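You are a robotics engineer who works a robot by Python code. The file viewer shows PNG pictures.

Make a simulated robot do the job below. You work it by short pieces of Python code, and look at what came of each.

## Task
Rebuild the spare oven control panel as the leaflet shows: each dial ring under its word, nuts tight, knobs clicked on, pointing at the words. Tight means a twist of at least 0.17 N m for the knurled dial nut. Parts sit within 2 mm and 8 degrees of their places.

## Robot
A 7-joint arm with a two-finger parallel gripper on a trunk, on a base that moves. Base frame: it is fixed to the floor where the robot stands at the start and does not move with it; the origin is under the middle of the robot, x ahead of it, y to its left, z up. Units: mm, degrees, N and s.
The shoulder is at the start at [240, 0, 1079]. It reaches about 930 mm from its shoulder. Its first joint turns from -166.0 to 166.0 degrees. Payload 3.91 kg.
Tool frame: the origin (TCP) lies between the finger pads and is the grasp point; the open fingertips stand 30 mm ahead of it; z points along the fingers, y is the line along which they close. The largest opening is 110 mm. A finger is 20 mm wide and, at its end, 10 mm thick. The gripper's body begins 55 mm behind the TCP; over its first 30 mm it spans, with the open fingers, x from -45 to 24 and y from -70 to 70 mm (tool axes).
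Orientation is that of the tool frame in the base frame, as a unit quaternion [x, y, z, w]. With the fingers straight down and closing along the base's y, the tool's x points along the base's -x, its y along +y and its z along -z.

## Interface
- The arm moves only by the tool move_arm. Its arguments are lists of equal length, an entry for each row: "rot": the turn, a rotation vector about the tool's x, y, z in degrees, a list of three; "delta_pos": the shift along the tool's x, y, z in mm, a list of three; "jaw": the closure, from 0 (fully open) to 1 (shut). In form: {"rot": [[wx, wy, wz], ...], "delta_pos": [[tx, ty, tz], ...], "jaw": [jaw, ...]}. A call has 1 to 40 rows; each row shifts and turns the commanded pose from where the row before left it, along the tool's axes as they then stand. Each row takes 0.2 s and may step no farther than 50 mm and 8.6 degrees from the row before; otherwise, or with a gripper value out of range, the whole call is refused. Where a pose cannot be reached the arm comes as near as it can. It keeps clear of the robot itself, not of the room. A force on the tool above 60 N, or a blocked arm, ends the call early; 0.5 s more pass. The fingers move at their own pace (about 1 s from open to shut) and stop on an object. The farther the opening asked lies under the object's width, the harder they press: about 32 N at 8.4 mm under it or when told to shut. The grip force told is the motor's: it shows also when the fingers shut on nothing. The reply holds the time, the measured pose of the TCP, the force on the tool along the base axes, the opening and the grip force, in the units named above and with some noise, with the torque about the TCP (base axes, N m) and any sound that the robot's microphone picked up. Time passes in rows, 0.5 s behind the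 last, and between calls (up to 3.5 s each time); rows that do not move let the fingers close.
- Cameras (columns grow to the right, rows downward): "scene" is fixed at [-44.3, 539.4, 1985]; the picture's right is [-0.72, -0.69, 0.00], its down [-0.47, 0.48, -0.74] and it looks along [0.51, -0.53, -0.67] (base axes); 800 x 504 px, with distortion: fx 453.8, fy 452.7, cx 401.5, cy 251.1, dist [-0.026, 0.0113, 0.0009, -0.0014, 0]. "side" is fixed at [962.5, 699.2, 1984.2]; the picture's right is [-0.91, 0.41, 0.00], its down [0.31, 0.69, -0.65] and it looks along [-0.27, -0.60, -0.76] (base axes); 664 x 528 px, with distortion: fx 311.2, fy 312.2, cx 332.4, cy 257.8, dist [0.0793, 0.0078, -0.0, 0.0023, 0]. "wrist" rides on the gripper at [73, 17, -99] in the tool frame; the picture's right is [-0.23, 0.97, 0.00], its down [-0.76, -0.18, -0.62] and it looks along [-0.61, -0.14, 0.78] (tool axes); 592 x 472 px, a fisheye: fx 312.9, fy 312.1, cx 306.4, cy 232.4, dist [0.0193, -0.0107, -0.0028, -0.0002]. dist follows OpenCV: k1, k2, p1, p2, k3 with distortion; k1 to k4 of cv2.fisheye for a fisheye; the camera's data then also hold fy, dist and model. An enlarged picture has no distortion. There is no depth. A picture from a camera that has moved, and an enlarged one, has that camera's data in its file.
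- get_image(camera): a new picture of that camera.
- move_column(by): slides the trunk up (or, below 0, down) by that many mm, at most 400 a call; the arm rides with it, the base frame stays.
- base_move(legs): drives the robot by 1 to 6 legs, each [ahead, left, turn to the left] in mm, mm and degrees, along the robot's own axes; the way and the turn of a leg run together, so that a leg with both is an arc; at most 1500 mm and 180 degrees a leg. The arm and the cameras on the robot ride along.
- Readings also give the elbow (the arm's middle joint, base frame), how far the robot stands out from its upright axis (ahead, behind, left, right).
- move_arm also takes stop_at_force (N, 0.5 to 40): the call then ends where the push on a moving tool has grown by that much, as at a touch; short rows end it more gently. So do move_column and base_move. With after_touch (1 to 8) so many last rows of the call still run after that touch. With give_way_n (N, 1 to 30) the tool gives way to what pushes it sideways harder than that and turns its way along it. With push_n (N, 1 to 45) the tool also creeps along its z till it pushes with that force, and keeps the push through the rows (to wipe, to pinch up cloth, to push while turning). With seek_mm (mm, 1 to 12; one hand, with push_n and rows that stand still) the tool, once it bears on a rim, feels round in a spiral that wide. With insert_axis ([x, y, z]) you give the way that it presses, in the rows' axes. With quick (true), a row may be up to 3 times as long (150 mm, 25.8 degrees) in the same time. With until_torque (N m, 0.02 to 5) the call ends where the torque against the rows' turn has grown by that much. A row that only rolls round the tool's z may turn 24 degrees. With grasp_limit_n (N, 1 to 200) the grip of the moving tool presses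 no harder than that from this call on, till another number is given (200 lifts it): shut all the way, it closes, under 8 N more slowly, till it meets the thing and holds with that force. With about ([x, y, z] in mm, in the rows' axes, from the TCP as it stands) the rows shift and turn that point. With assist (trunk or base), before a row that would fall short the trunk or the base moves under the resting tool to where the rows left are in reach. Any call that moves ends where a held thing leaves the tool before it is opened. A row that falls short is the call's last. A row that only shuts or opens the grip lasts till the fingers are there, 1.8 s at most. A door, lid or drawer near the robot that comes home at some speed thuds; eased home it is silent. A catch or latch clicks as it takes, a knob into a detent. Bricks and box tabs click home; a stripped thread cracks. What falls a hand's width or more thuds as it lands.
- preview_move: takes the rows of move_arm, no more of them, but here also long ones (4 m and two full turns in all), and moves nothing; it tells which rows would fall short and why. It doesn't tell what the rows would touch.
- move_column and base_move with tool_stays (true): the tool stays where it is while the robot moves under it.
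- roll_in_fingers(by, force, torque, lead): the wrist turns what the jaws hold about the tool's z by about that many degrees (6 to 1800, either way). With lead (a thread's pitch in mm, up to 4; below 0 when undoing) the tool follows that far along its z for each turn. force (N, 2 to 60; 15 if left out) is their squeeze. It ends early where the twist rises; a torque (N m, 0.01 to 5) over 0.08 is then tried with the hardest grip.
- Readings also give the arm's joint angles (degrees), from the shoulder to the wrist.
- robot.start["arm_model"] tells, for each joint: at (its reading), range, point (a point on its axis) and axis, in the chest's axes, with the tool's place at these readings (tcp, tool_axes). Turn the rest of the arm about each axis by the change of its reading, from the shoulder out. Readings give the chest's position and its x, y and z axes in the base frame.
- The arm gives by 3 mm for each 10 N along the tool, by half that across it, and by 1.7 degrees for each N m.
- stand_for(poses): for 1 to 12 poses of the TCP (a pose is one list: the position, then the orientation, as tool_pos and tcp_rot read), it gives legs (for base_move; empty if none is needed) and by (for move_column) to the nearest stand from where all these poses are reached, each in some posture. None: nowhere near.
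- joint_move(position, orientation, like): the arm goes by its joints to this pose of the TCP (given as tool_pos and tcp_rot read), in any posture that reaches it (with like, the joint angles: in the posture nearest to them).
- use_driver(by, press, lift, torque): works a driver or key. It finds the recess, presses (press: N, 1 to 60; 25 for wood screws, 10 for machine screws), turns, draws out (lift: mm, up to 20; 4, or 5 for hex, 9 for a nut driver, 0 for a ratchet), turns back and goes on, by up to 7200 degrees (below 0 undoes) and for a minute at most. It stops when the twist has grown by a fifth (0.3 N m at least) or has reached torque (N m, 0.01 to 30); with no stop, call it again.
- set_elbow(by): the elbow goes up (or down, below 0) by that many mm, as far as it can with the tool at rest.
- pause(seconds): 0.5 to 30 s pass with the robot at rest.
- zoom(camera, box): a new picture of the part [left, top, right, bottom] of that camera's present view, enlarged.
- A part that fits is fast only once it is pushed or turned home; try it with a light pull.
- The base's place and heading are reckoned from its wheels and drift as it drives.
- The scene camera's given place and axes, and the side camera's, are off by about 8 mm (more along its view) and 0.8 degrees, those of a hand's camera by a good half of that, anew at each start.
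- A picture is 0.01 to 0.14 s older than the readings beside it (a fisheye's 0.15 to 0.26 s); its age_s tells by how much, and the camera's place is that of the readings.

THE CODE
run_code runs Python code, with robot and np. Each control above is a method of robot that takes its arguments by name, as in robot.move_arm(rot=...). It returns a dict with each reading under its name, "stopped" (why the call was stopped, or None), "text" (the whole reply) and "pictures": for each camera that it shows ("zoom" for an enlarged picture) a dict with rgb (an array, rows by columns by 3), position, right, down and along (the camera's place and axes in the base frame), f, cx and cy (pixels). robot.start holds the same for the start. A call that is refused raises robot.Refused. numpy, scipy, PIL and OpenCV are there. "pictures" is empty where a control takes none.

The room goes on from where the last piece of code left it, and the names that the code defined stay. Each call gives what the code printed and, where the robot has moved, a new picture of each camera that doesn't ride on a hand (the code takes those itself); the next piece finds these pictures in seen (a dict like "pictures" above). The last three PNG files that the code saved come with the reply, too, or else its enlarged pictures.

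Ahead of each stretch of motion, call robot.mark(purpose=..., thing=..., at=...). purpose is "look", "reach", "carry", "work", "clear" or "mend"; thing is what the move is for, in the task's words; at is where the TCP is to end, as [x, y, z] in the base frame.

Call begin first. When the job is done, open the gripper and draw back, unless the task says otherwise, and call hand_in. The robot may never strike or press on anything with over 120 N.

Request:
begin()

```text
The code runs in /workdir/runs/start0.
clock: 0.0
tool_pos: [479.0, 49.6, 1174.7]
tcp_rot: [0.0, 1.0, -0.001, 0.0]
force: [0.2, -0.4, 0.1]
ft_torque: [-0.02, 0.03, 0.02]
grip_width: 110.3
grip_force: 0.0
joint angles: [55.6, 106.6, -40.8, 126.4, -43.5, 114.5, -90.9]
elbow: [448.4, -265.3, 1205.8]
trunk travel left (down, up): [-594.0, 89.0]
robot x, y, heading: [-0.9, 3.4, -0.1]
stands out: [538.0, 340.0, 340.0, 340.0]
chest position: [140.1, -1.4, 1079.7]
chest axes: [[1.0, 0.0, 0.0], [0.0, 1.0, 0.0], [0.0, 0.0, 1.0]]
at 0 s; pictures: scene, side
```

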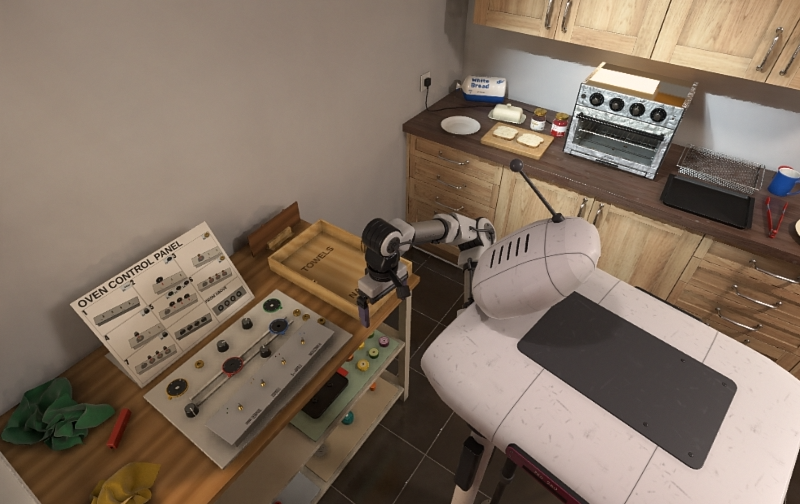

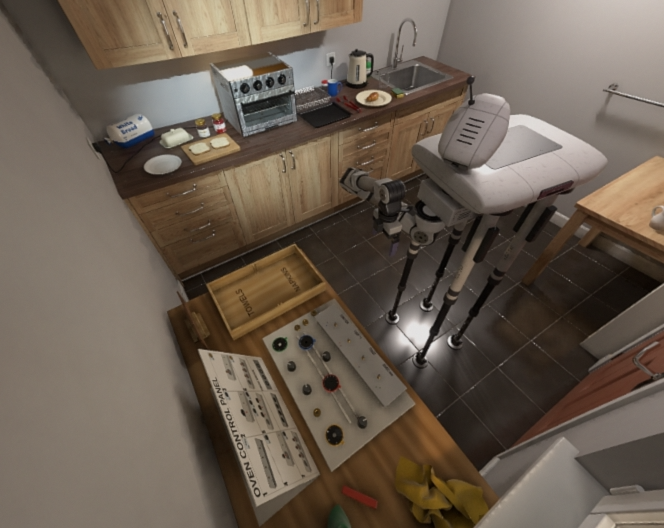

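```python
print(robot.start.keys())
print(robot.start['arm_model'])
from PIL import Image
def save(p,name,scale=1):
    im=Image.fromarray(p['rgb'] if isinstance(p,dict) else p)
    if scale!=1: im=im.resize((int(im.width*scale),int(im.height*scale)),Image.LANCZOS)
    im.save(name)
z1=robot.zoom(camera='scene',box=[60,210,270,390]); 
p=z1['pictures']['zoom']; print({k:(v if k!='rgb' else v.shape) for k,v in p.items()})
print(z1['text'])
save(p,'a.png')
z2=robot.zoom(camera='scene',box=[140,280,360,475]); save(z2['pictures']['zoom'],'b.png')
z3=robot.zoom(camera='side',box=[255,295,420,475]); save(z3['pictures']['zoom'],'c.png')
```

```text
dict_keys(['stopped', 'text', 'clock', 'tool_pos', 'tcp_rot', 'force', 'ft_torque', 'grip_width', 'grip_force', 'joint angles', 'elbow', 'trunk travel left (down, up)', 'robot x, y, heading', 'stands out', 'chest position', 'chest axes', 'pictures', 'arm_model'])
{'at': [55.6, 106.56, -40.77, 126.39, -43.48, 114.54, -90.89], 'range': [[-164.0, 164.0], [-66.0, 124.0], [-147.0, 147.0], [2.0, 147.0], [-164.0, 164.0], [-115.0, 115.0], [-172.0, 172.0]], 'point': [[100.0, 0.0, 100.0], [100.0, 0.0, 0.0], [158.5, -85.4, 30.8], [309.7, -265.4, 128.2], [335.4, -171.6, 199.4], [338.9, 51.0, 301.0], [338.9, 51.0, 231.0]], 'axis': [[0.0, 0.0, -1.0], [-0.8251, -0.565, 0.0], [0.5416, -0.7909, 0.285], [-0.7301, -0.2744, 0.6259], [0.0142, 0.9096, 0.4153], [-0.9999, 0.0157, -0.0001], [0.0001, 0.0, -1.0]], 'slides': [False, False, False, False, False, False, False], 'tcp': [338.9, 51.0, 96.0], 'tool_axes': [[-1.0, 0.0001, -0.0001], [0.0001, 1.0, 0.0], [0.0001, 0.0, -1.0]]}
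{'position': array([ -44.3,  539.4, 1985. ]), 'right': array([-0.7214, -0.6925,  0.    ]), 'down': array([-0.4655,  0.4849, -0.7404]), 'along': array([ 0.5127, -0.5341, -0.6722]), 'f': 1259.4, 'cx': 1060.5, 'cy': 116.1, 'age_s': 0.071, 'rgb': (506, 800, 3)}
2.78 times; it has an f, cx and cy of its own
at 0 s; pictures: a.png, b.png, c.png
```

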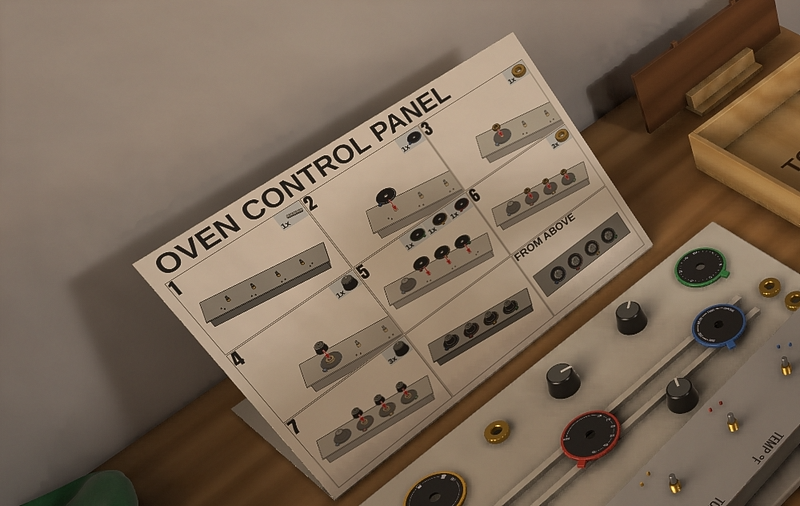

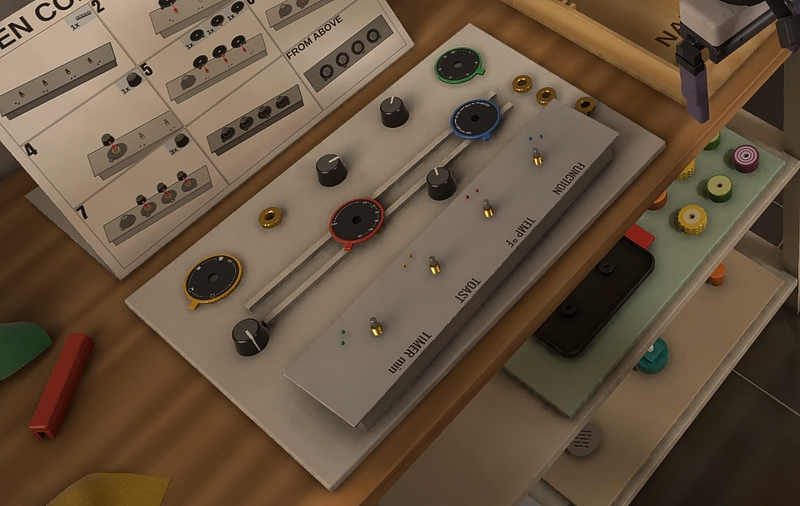

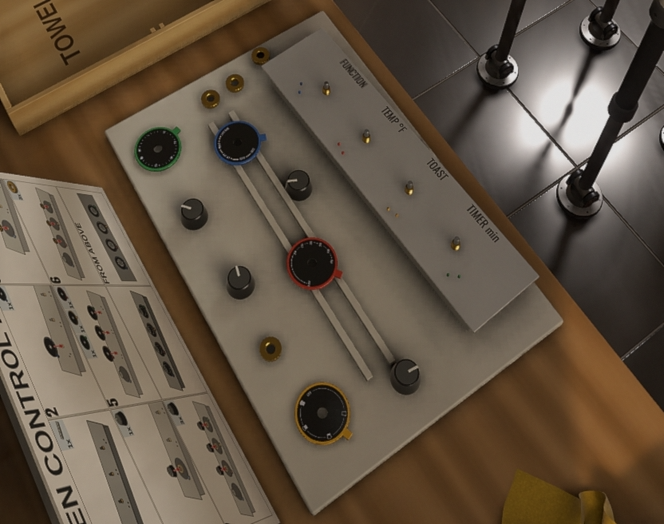

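```python
def Z(cam,box,name=None,scale=1):
    z=robot.zoom(camera=cam,box=box); p=z['pictures']['zoom']
    if name: save(p,name,scale)
    return p
Z('scene',[80,265,180,328],'a.png',1.5)
Z('scene',[145,228,245,291],'b.png',1.5)
Z('scene',[95,315,205,385],'c.png',1.5)
```

```text
at 0 s; pictures: a.png, b.png, c.png
```

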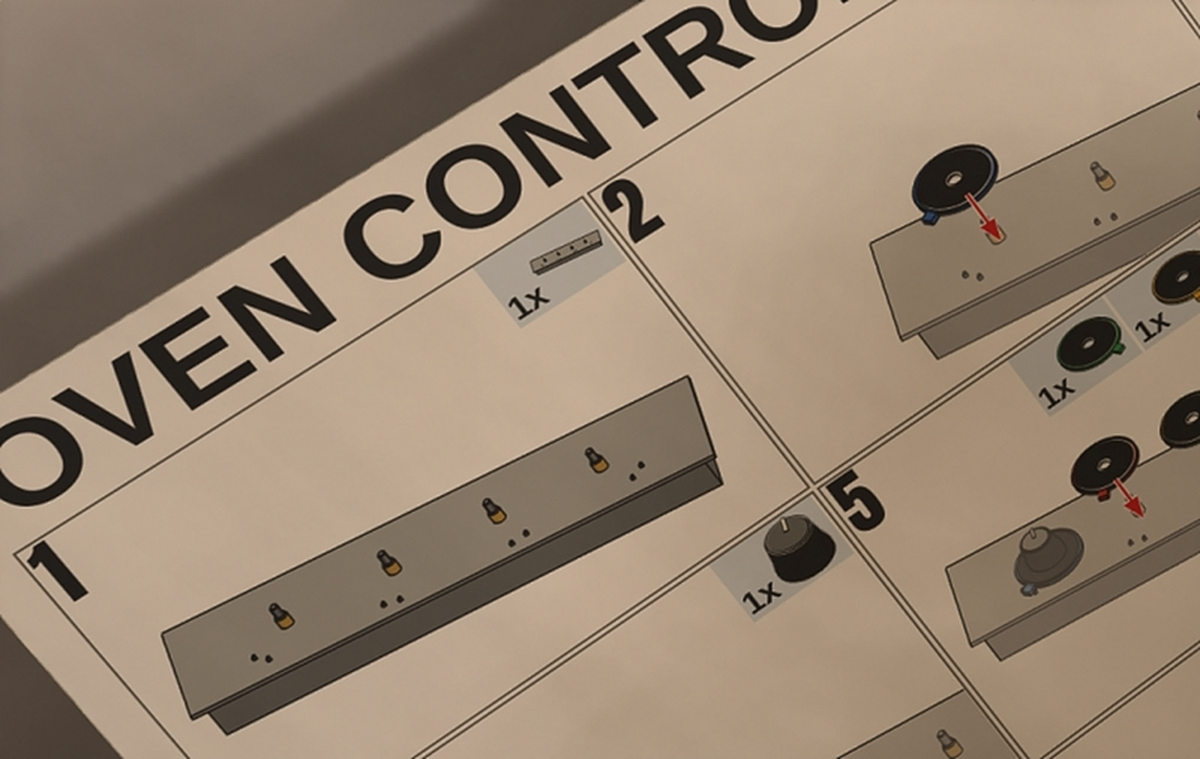

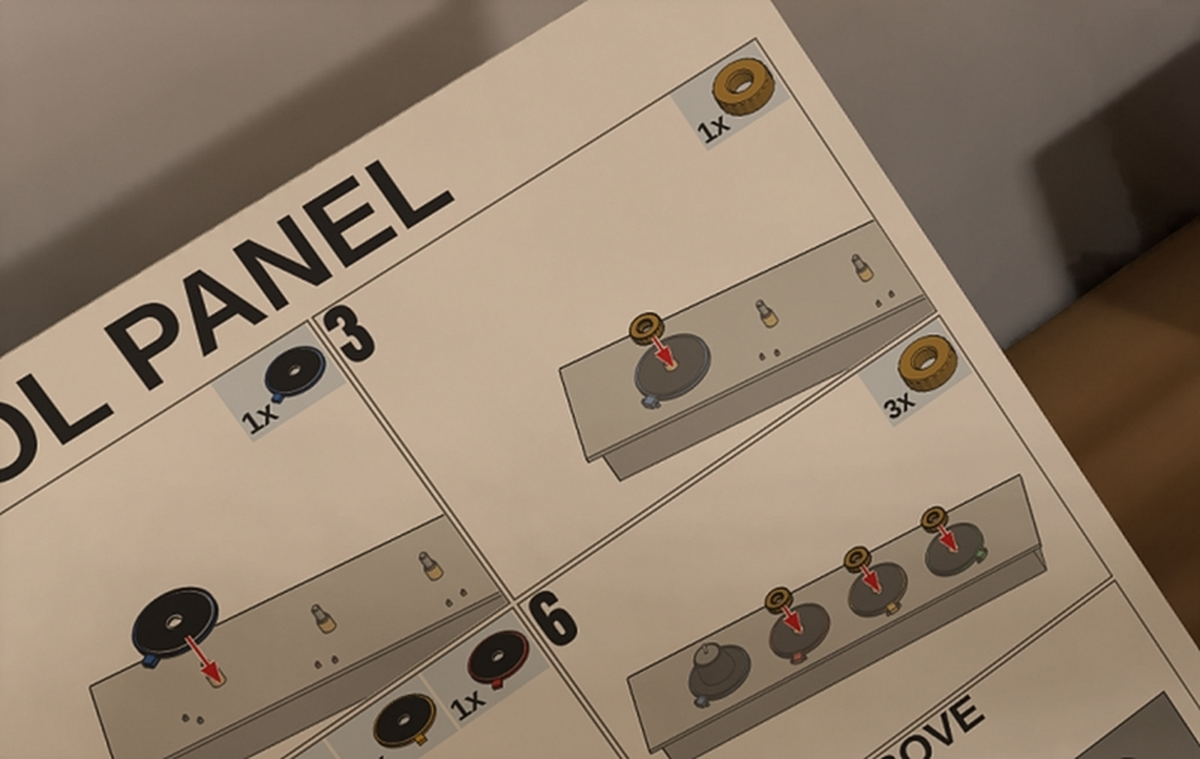

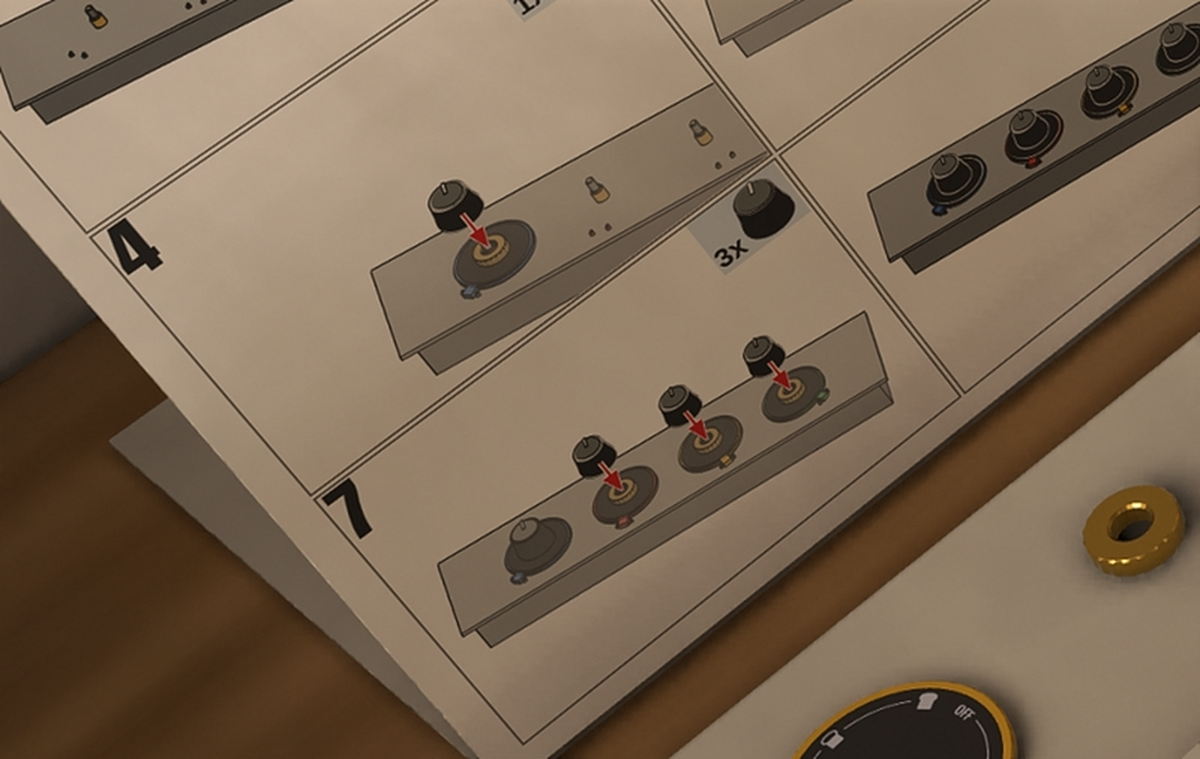

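```python
Z('scene',[150,265,260,335],'a.png',1.5)
Z('scene',[200,278,260,320],'b.png',1.5)
w=robot.get_image(camera='wrist'); p=w['pictures']['wrist']; print({k:(v if k!='rgb' else v.shape) for k,v in p.items()}); save(p,'c.png',1.5)
```

```text
{'position': array([ 406.1,   66.7, 1273.6]), 'right': array([ 2.271e-01,  9.738e-01, -4.000e-04]), 'down': array([ 0.7618, -0.1775,  0.623 ]), 'along': array([ 0.6066, -0.1418, -0.7822]), 'f': 312.9, 'cx': 306.4, 'cy': 232.4, 'fy': 312.1, 'dist': array([ 0.0193, -0.0107, -0.0028, -0.0002]), 'model': 'fisheye', 'age_s': 0.221, 'rgb': (472, 592, 3)}
at 0 s; pictures: a.png, b.png, c.png
```

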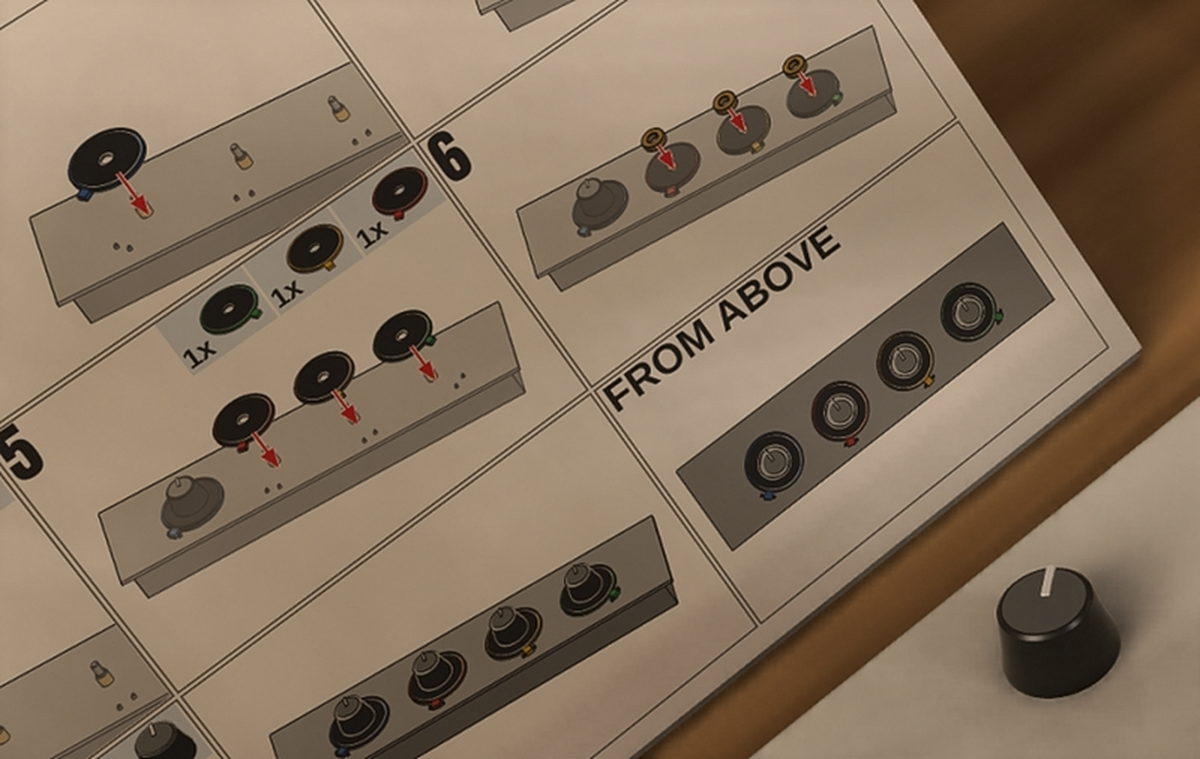

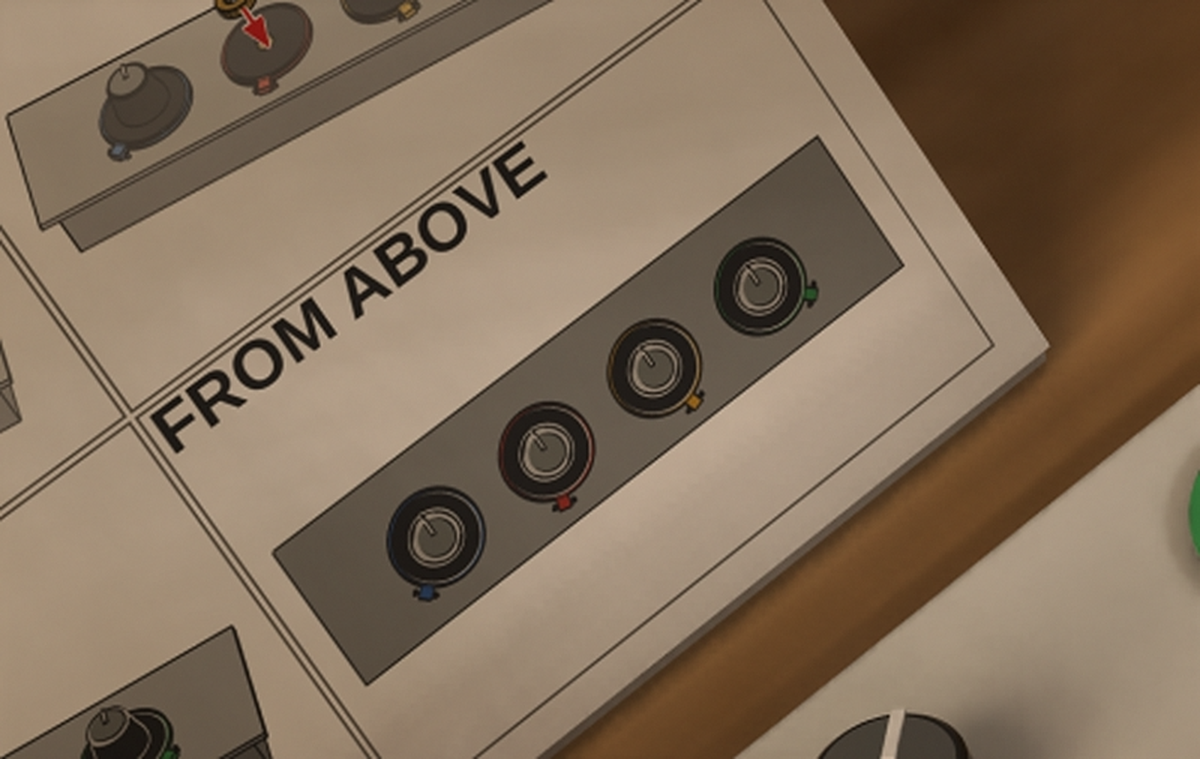

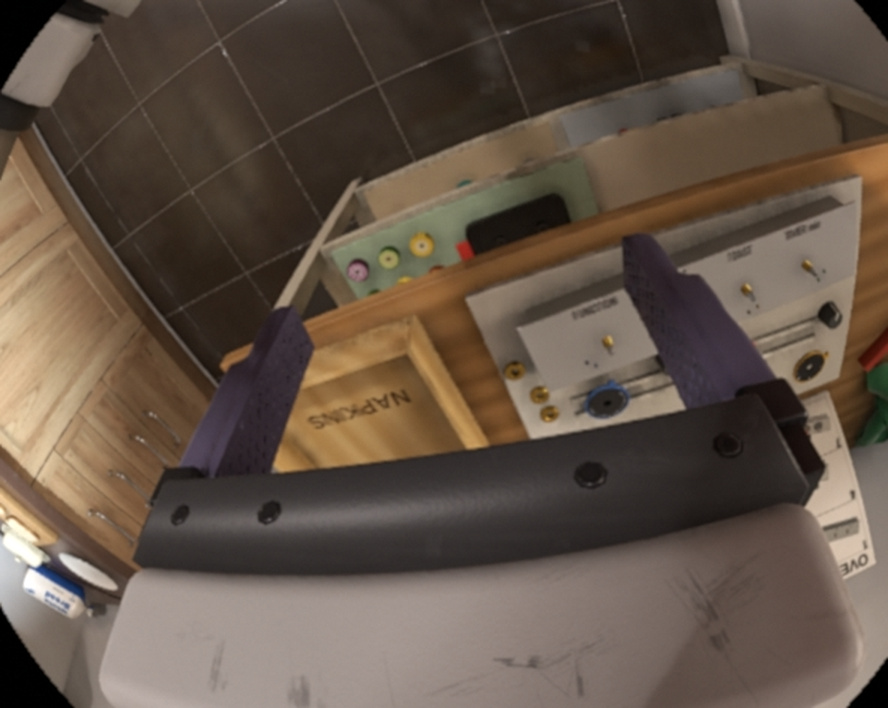

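```python
S1=Z('scene',[250,285,340,342],'a.png',1.5)
S2=Z('scene',[205,325,305,388],'b.png',1.5)
S3=Z('scene',[160,365,270,435],'c.png',1.5)
for s in (S1,S2,S3): print(s['f'],s['cx'],s['cy'],s['rgb'].shape)
```

```text
4004.3 1340.8 -300.2 (506, 800, 3)
3605.1 1566.8 -588.8 (506, 800, 3)
3222.8 1730.4 -812.2 (506, 800, 3)
at 0 s; pictures: a.png, b.png, c.png
```

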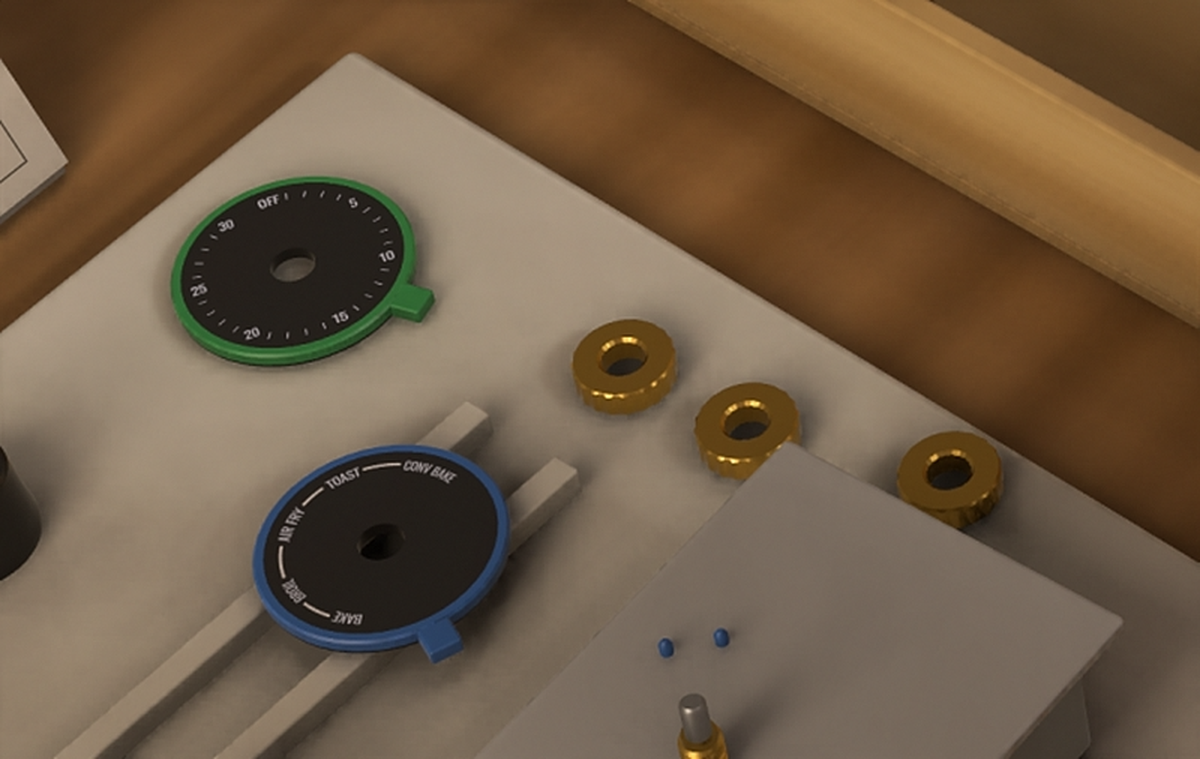

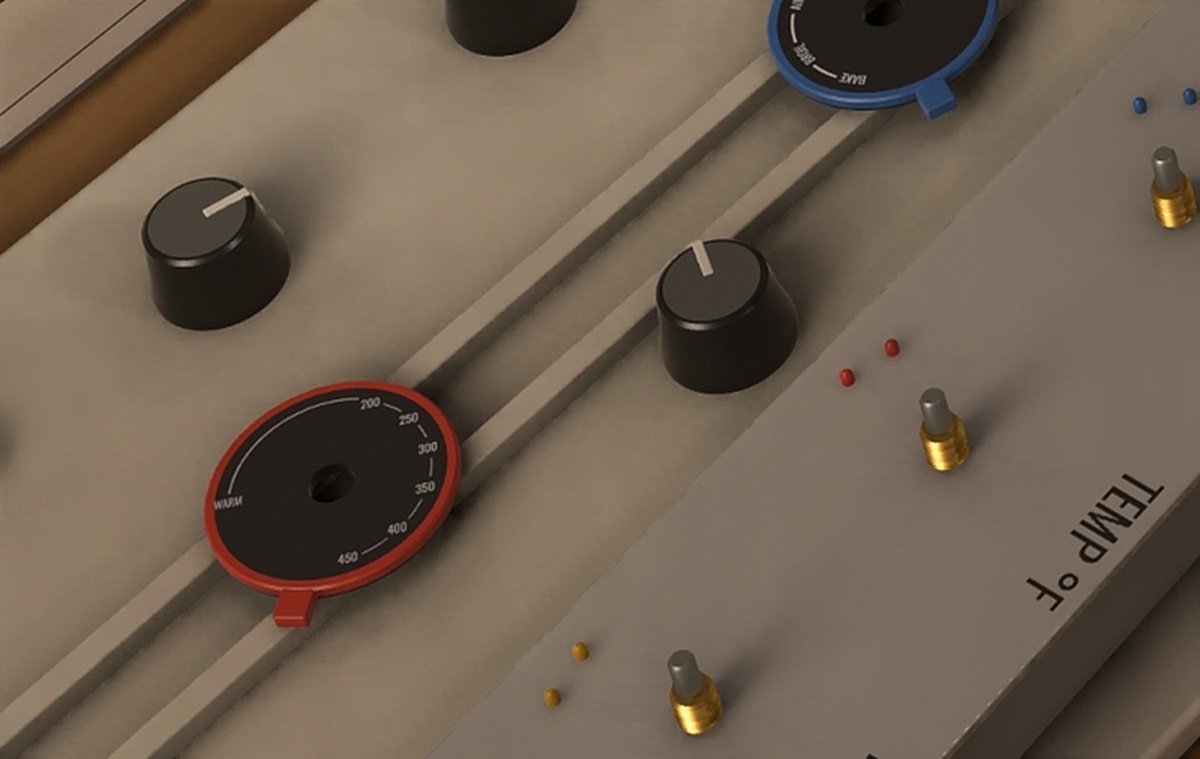

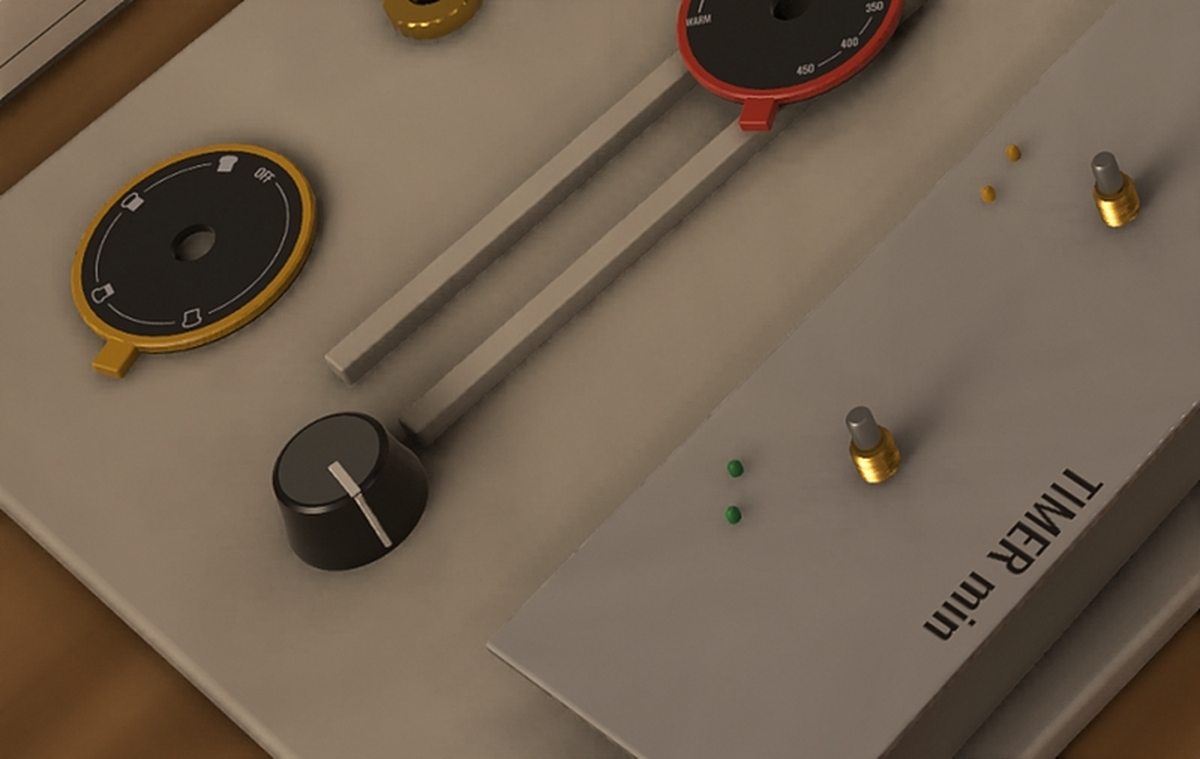

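```python
D1=Z('side',[268,300,358,371],'a.png',1.5)
D2=Z('side',[320,340,410,411],'b.png',1.5)
D3=Z('side',[295,375,390,450],'c.png',1.5)
for s in (D1,D2,D3): print(s['f'],s['cx'],s['cy'],s['rgb'].shape)
```

```text
2303.5 474.8 -306.6 (524, 664, 3)
2321.8 92.2 -599.6 (524, 664, 3)
2205.2 262.5 -805.7 (524, 664, 3)
at 0 s; pictures: a.png, b.png, c.png
```

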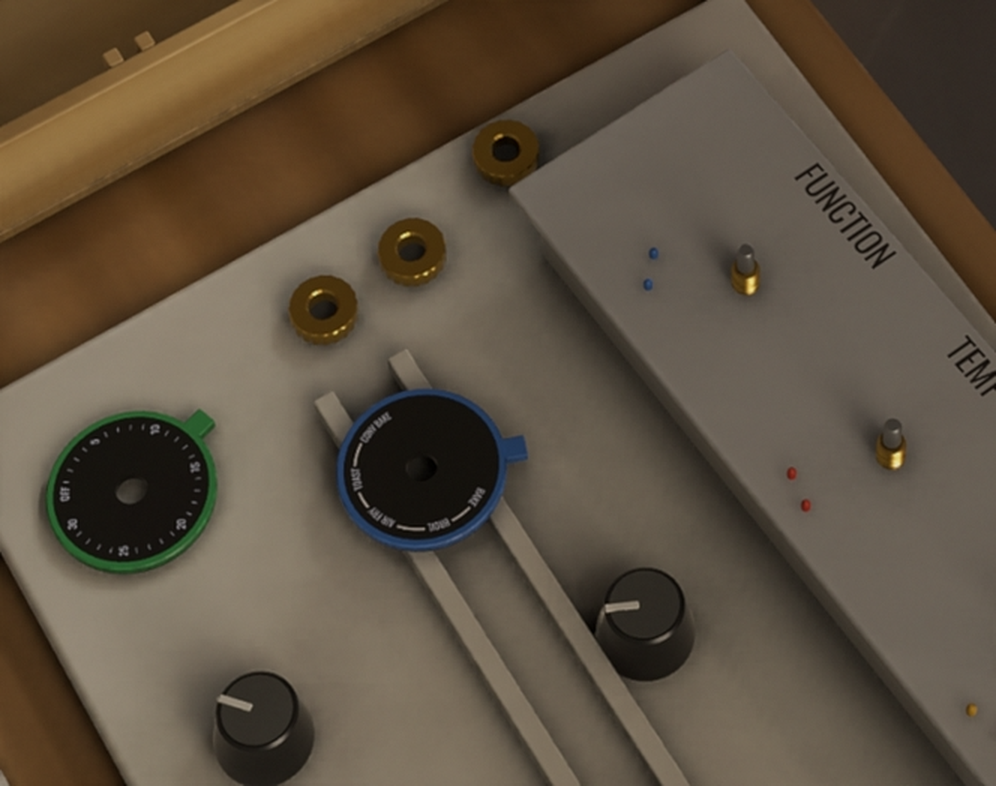

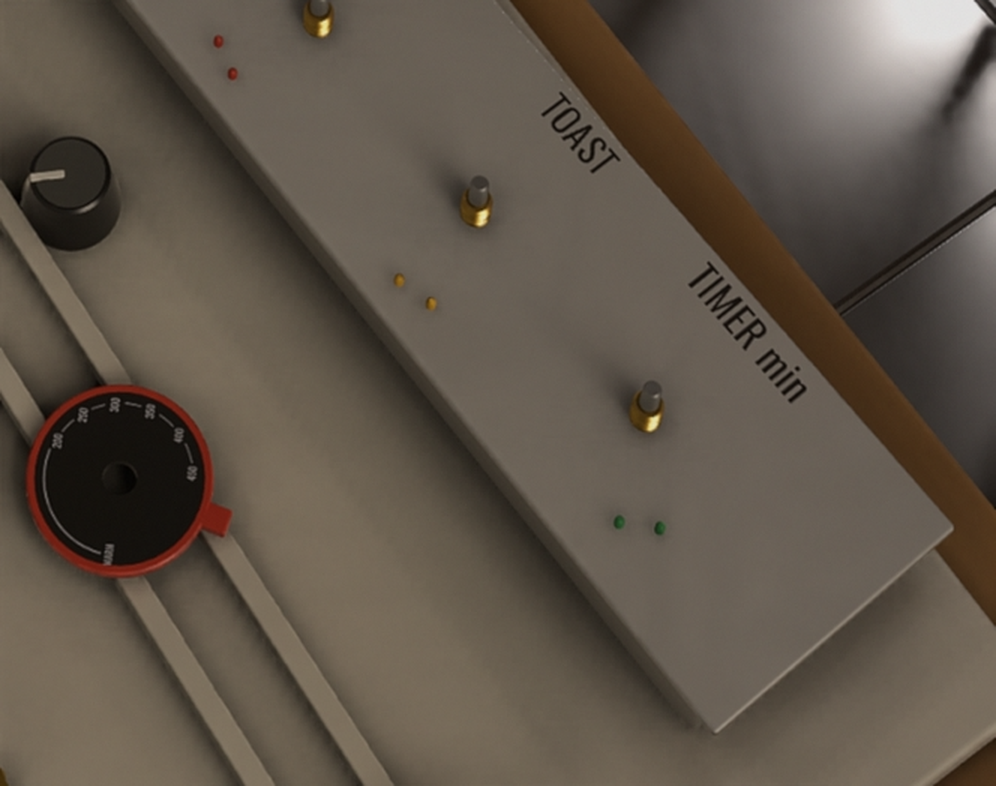

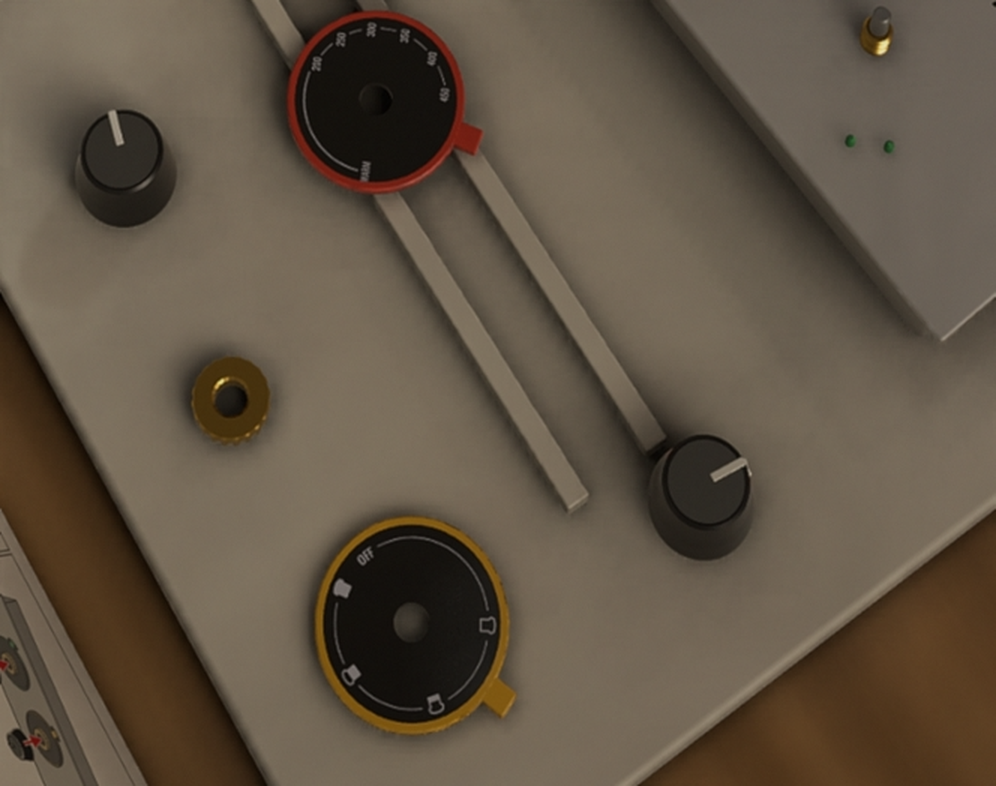

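```python
from scipy.spatial.transform import Rotation as Rot
from scipy.optimize import least_squares
import cv2
np.set_printoptions(precision=2,suppress=True,linewidth=160)
def ray(p,u,v,s=1.5):
    u=(u+0.5)/s-0.5; v=(v+0.5)/s-0.5
    d=p['right']*(u-p['cx'])/p['f']+p['down']*(v-p['cy'])/p.get('fy',p['f'])+p['along']
    return np.array(p['position'],float),d/np.linalg.norm(d)
def tri(rs):
    A=np.zeros((3,3));b=np.zeros(3)
    for o,d in rs:
        M=np.eye(3)-np.outer(d,d);A+=M;b+=M@o
    x=np.linalg.solve(A,b)
    return x,[round(float(np.linalg.norm(np.cross(x-o,d))),1) for o,d in rs]
def atz(r,z):
    o,d=r; return o+d*(z-o[2])/d[2]
obs={
'green':[(S1,293,264),(D1,131,490)],
'blue':[(S1,381,541),(D1,421,467)],
'red':[(S2,332,482),(D2,119,479)],
'yellow':[(S3,193,242),(D3,411,622)],
'nutA':[(S1,623,355),(D1,323,306)],
'nutB':[(S1,747,418),(D1,412,248)],
'nutC':[(S1,950,469),(D1,506,148)],
'sh1':[(S1,692,702),(D1,746,250)],
'sh2':[(S2,932,396),(D1,893,425)],
'sh3':[(S2,681,658),(D2,479,183)],
'sh4':[(S3,859,414),(D2,652,388)],
'pb1':[(S1,721,636),(D1,654,253)],
'pb2':[(S1,666,647),(D1,648,284)],
'pr1':[(S2,892,347),(D1,792,473)],
'pr2':[(S2,847,377),(D1,806,505)],
'py1':[(S2,580,650),(D2,399,280)],
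'py2':[(S2,552,697),(D2,431,303)],
'pg1':[(S3,735,467),(D2,619,522)],
'pg2':[(S3,733,514),(D2,660,528)],
'knobB':[(S2,712,280),(D1,646,604)],
'knobC':[(S2,197,218),(D3,123,150)],
'knobD':[(S3,330,458),(D3,706,479)],
'pc1':[(S1,787,441),(D1,509,189)],
'pc2':[(S1,1123,620),(D1,731,50)],
'pc3':[(S3,487,645),(D2,716,731)],
'tabG':[(S1,412,298),(D1,199,423)],
'tabB':[(S1,440,637),(D1,515,448)],
'tabR':[(S2,295,604),(D2,218,520)],
'tabY':[(S3,114,355),(D3,499,696)],
}
P0={}
for k,v in obs.items():
    x,e=tri([ray(*o) for o in v]);P0[k]=x;print(k,x,e)
W0=Z('wrist',[325,165,455,290],'a.png',1.5)
W0b=Z('wrist',[465,140,580,265],'b.png',1.5)
print({k:(v if k!='rgb' else v.shape) for k,v in W0.items()})
```

```text
green [926.02 133.14 873.2 ] [0.8, 0.8]
blue [833.11 170.31 881.31] [0.6, 0.6]
red [809.05 343.76 881.12] [1.3, 1.3]
yellow [861.41 486.69 874.18] [1.2, 1.2]
nutA [842.06  96.09 876.45] [0.7, 0.7]
nutB [804.88  87.56 876.7 ] [0.8, 0.8]
nutC [758.42  63.51 876.53] [0.4, 0.4]
sh1 [708.72 165.78 931.07] [0.4, 0.4]
sh2 [691.63 244.34 930.99] [0.7, 0.7]
sh3 [674.9  322.91 930.73] [0.9, 0.9]
sh4 [657.79 401.67 931.24] [1.2, 1.2]
pb1 [733.45 143.06 910.32] [0.5, 0.5]
pb2 [740.11 153.14 909.95] [0.4, 0.4]
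pr1 [724.57 236.93 909.91] [0.7, 0.7]
pr2 [725.19 249.15 909.92] [0.7, 0.7]
py1 [707.24 333.28 909.95] [1.0, 1.0]
py2 [701.46 344.12 909.96] [0.9, 0.9]
pg1 [681.02 426.86 910.23] [1.3, 1.3]
pg2 [670.64 433.47 910.18] [1.3, 1.3]
knobB [784.43 251.37 892.81] [1.0, 1.0]
knobC [891.12 328.6  892.93] [1.0, 1.0]
knobD [765.73 491.91 893.19] [1.2, 1.2]
pc1 [769.44  97.39 907.54] [0.2, 0.2]
pc2 [673.91  77.46 908.23] [0.4, 0.4]
pc3 [684.16 489.89 908.09] [1.3, 1.3]
tabG [896.61 119.01 872.7 ] [0.6, 0.6]
tabB [800.99 176.74 880.5 ] [0.6, 0.6]
tabR [786.16 367.41 880.51] [1.5, 1.5]
tabY [845.75 515.23 873.71] [1.1, 1.1]
{'position': array([ 406.1,   66.7, 1273.6]), 'right': array([ 0.23,  0.97, -0.  ]), 'down': array([ 0.76, -0.18,  0.62]), 'along': array([ 0.61, -0.14, -0.78]), 'f': 1284.0, 'cx': -76.5, 'cy': 318.4, 'age_s': 0.221, 'rgb': (592, 592, 3)}
at 0 s; pictures: a.png, b.png
```

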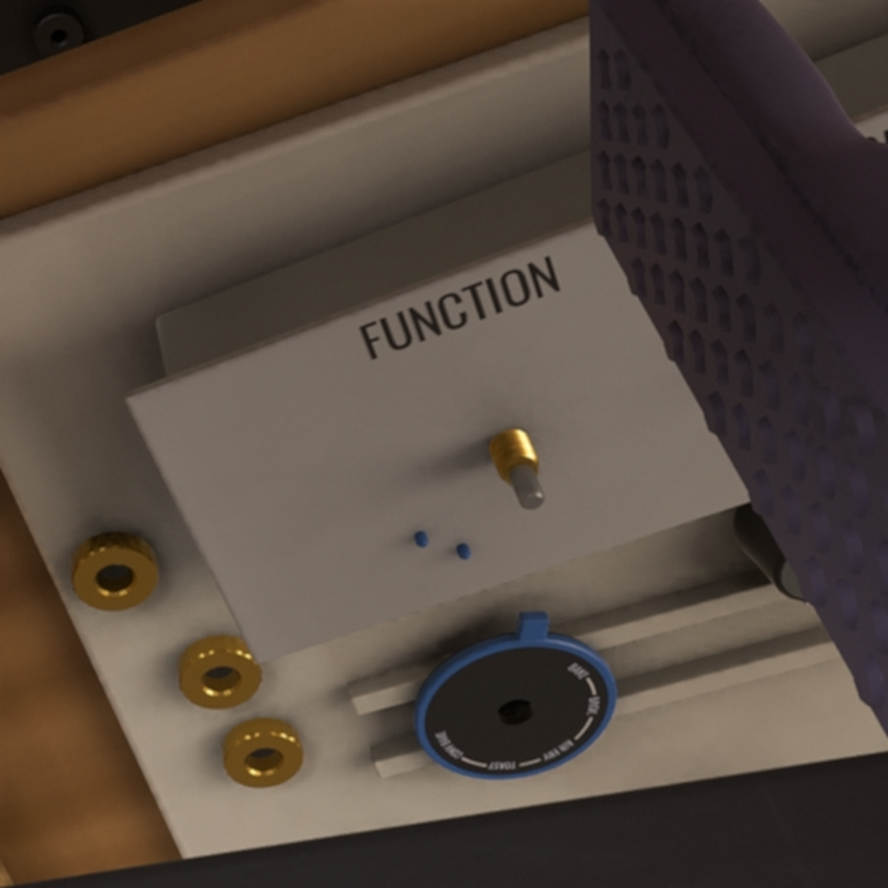

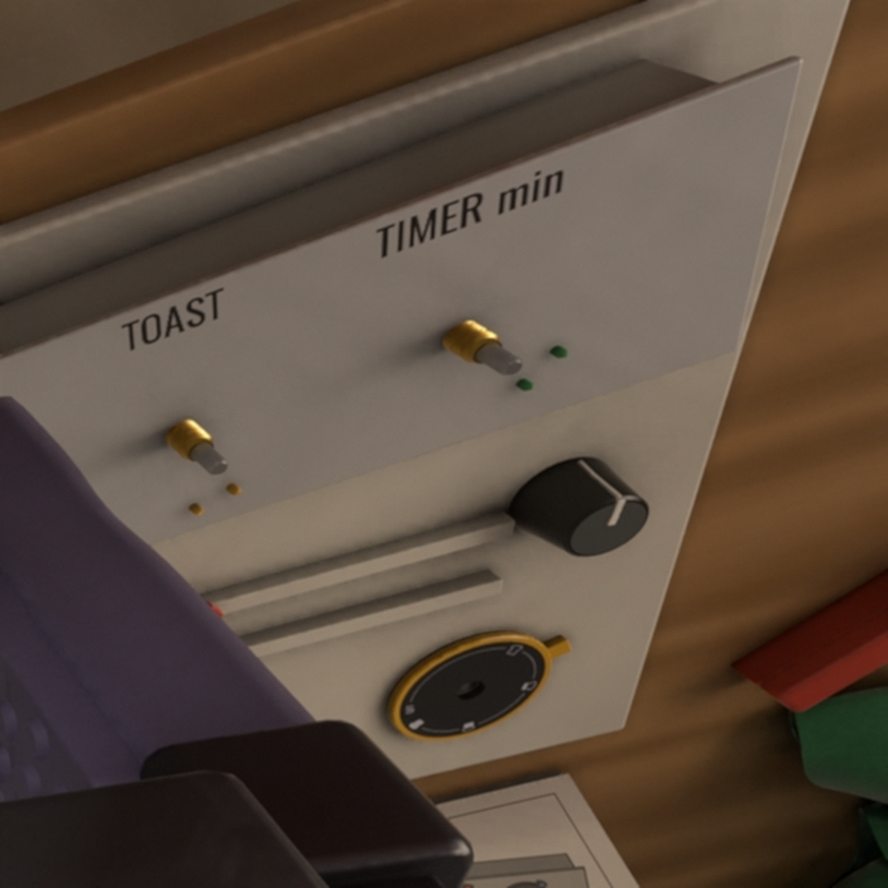

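```python
def proj(p,X):
    X=np.atleast_2d(X)-p['position']
    z=X@p['along']
    return np.c_[p['cx']+p['f']*(X@p['right'])/z,p['cy']+p.get('fy',p['f'])*(X@p['down'])/z]
SC=robot.start['pictures']['scene'];SD=robot.start['pictures']['side']
def projfull(p,X):
    X=np.atleast_2d(X)-p['position']
    C=np.c_[X@p['right'],X@p['down'],X@p['along']]
    K=np.array([[p['f'],0,p['cx']],[0,p.get('fy',p['f']),p['cy']],[0,0,1.]])
    if p.get('model')=='fisheye':
        r=np.hypot(C[:,0],C[:,1]);th=np.arctan2(r,C[:,2]);k=p['dist']
        td=th*(1+k[0]*th**2+k[1]*th**4+k[2]*th**6+k[3]*th**8)
        return np.c_[K[0,2]+K[0,0]*td*C[:,0]/r,K[1,2]+K[1,1]*td*C[:,1]/r]
    uv,_=cv2.projectPoints(C,np.zeros(3),np.zeros(3),K,np.array(p['dist'],float));return uv[:,0]
def ZX(cam,X,h,name=None,scale=1.5,full=None):
    p=full or {'scene':SC,'side':SD}[cam]
    u,v=projfull(p,X)[0]
    return Z(cam,[int(u-h),int(v-h),int(u+h),int(v+h)],name,scale)
S4=Z('scene',[185,300,265,351],'a.png',1.5)
S5=ZX('scene',P0['sh4']-[0,0,10],10,'b.png')
D5=ZX('side',P0['sh4']-[0,0,10],10,'c.png')
```

```text
at 0 s; pictures: a.png, b.png, c.png
```

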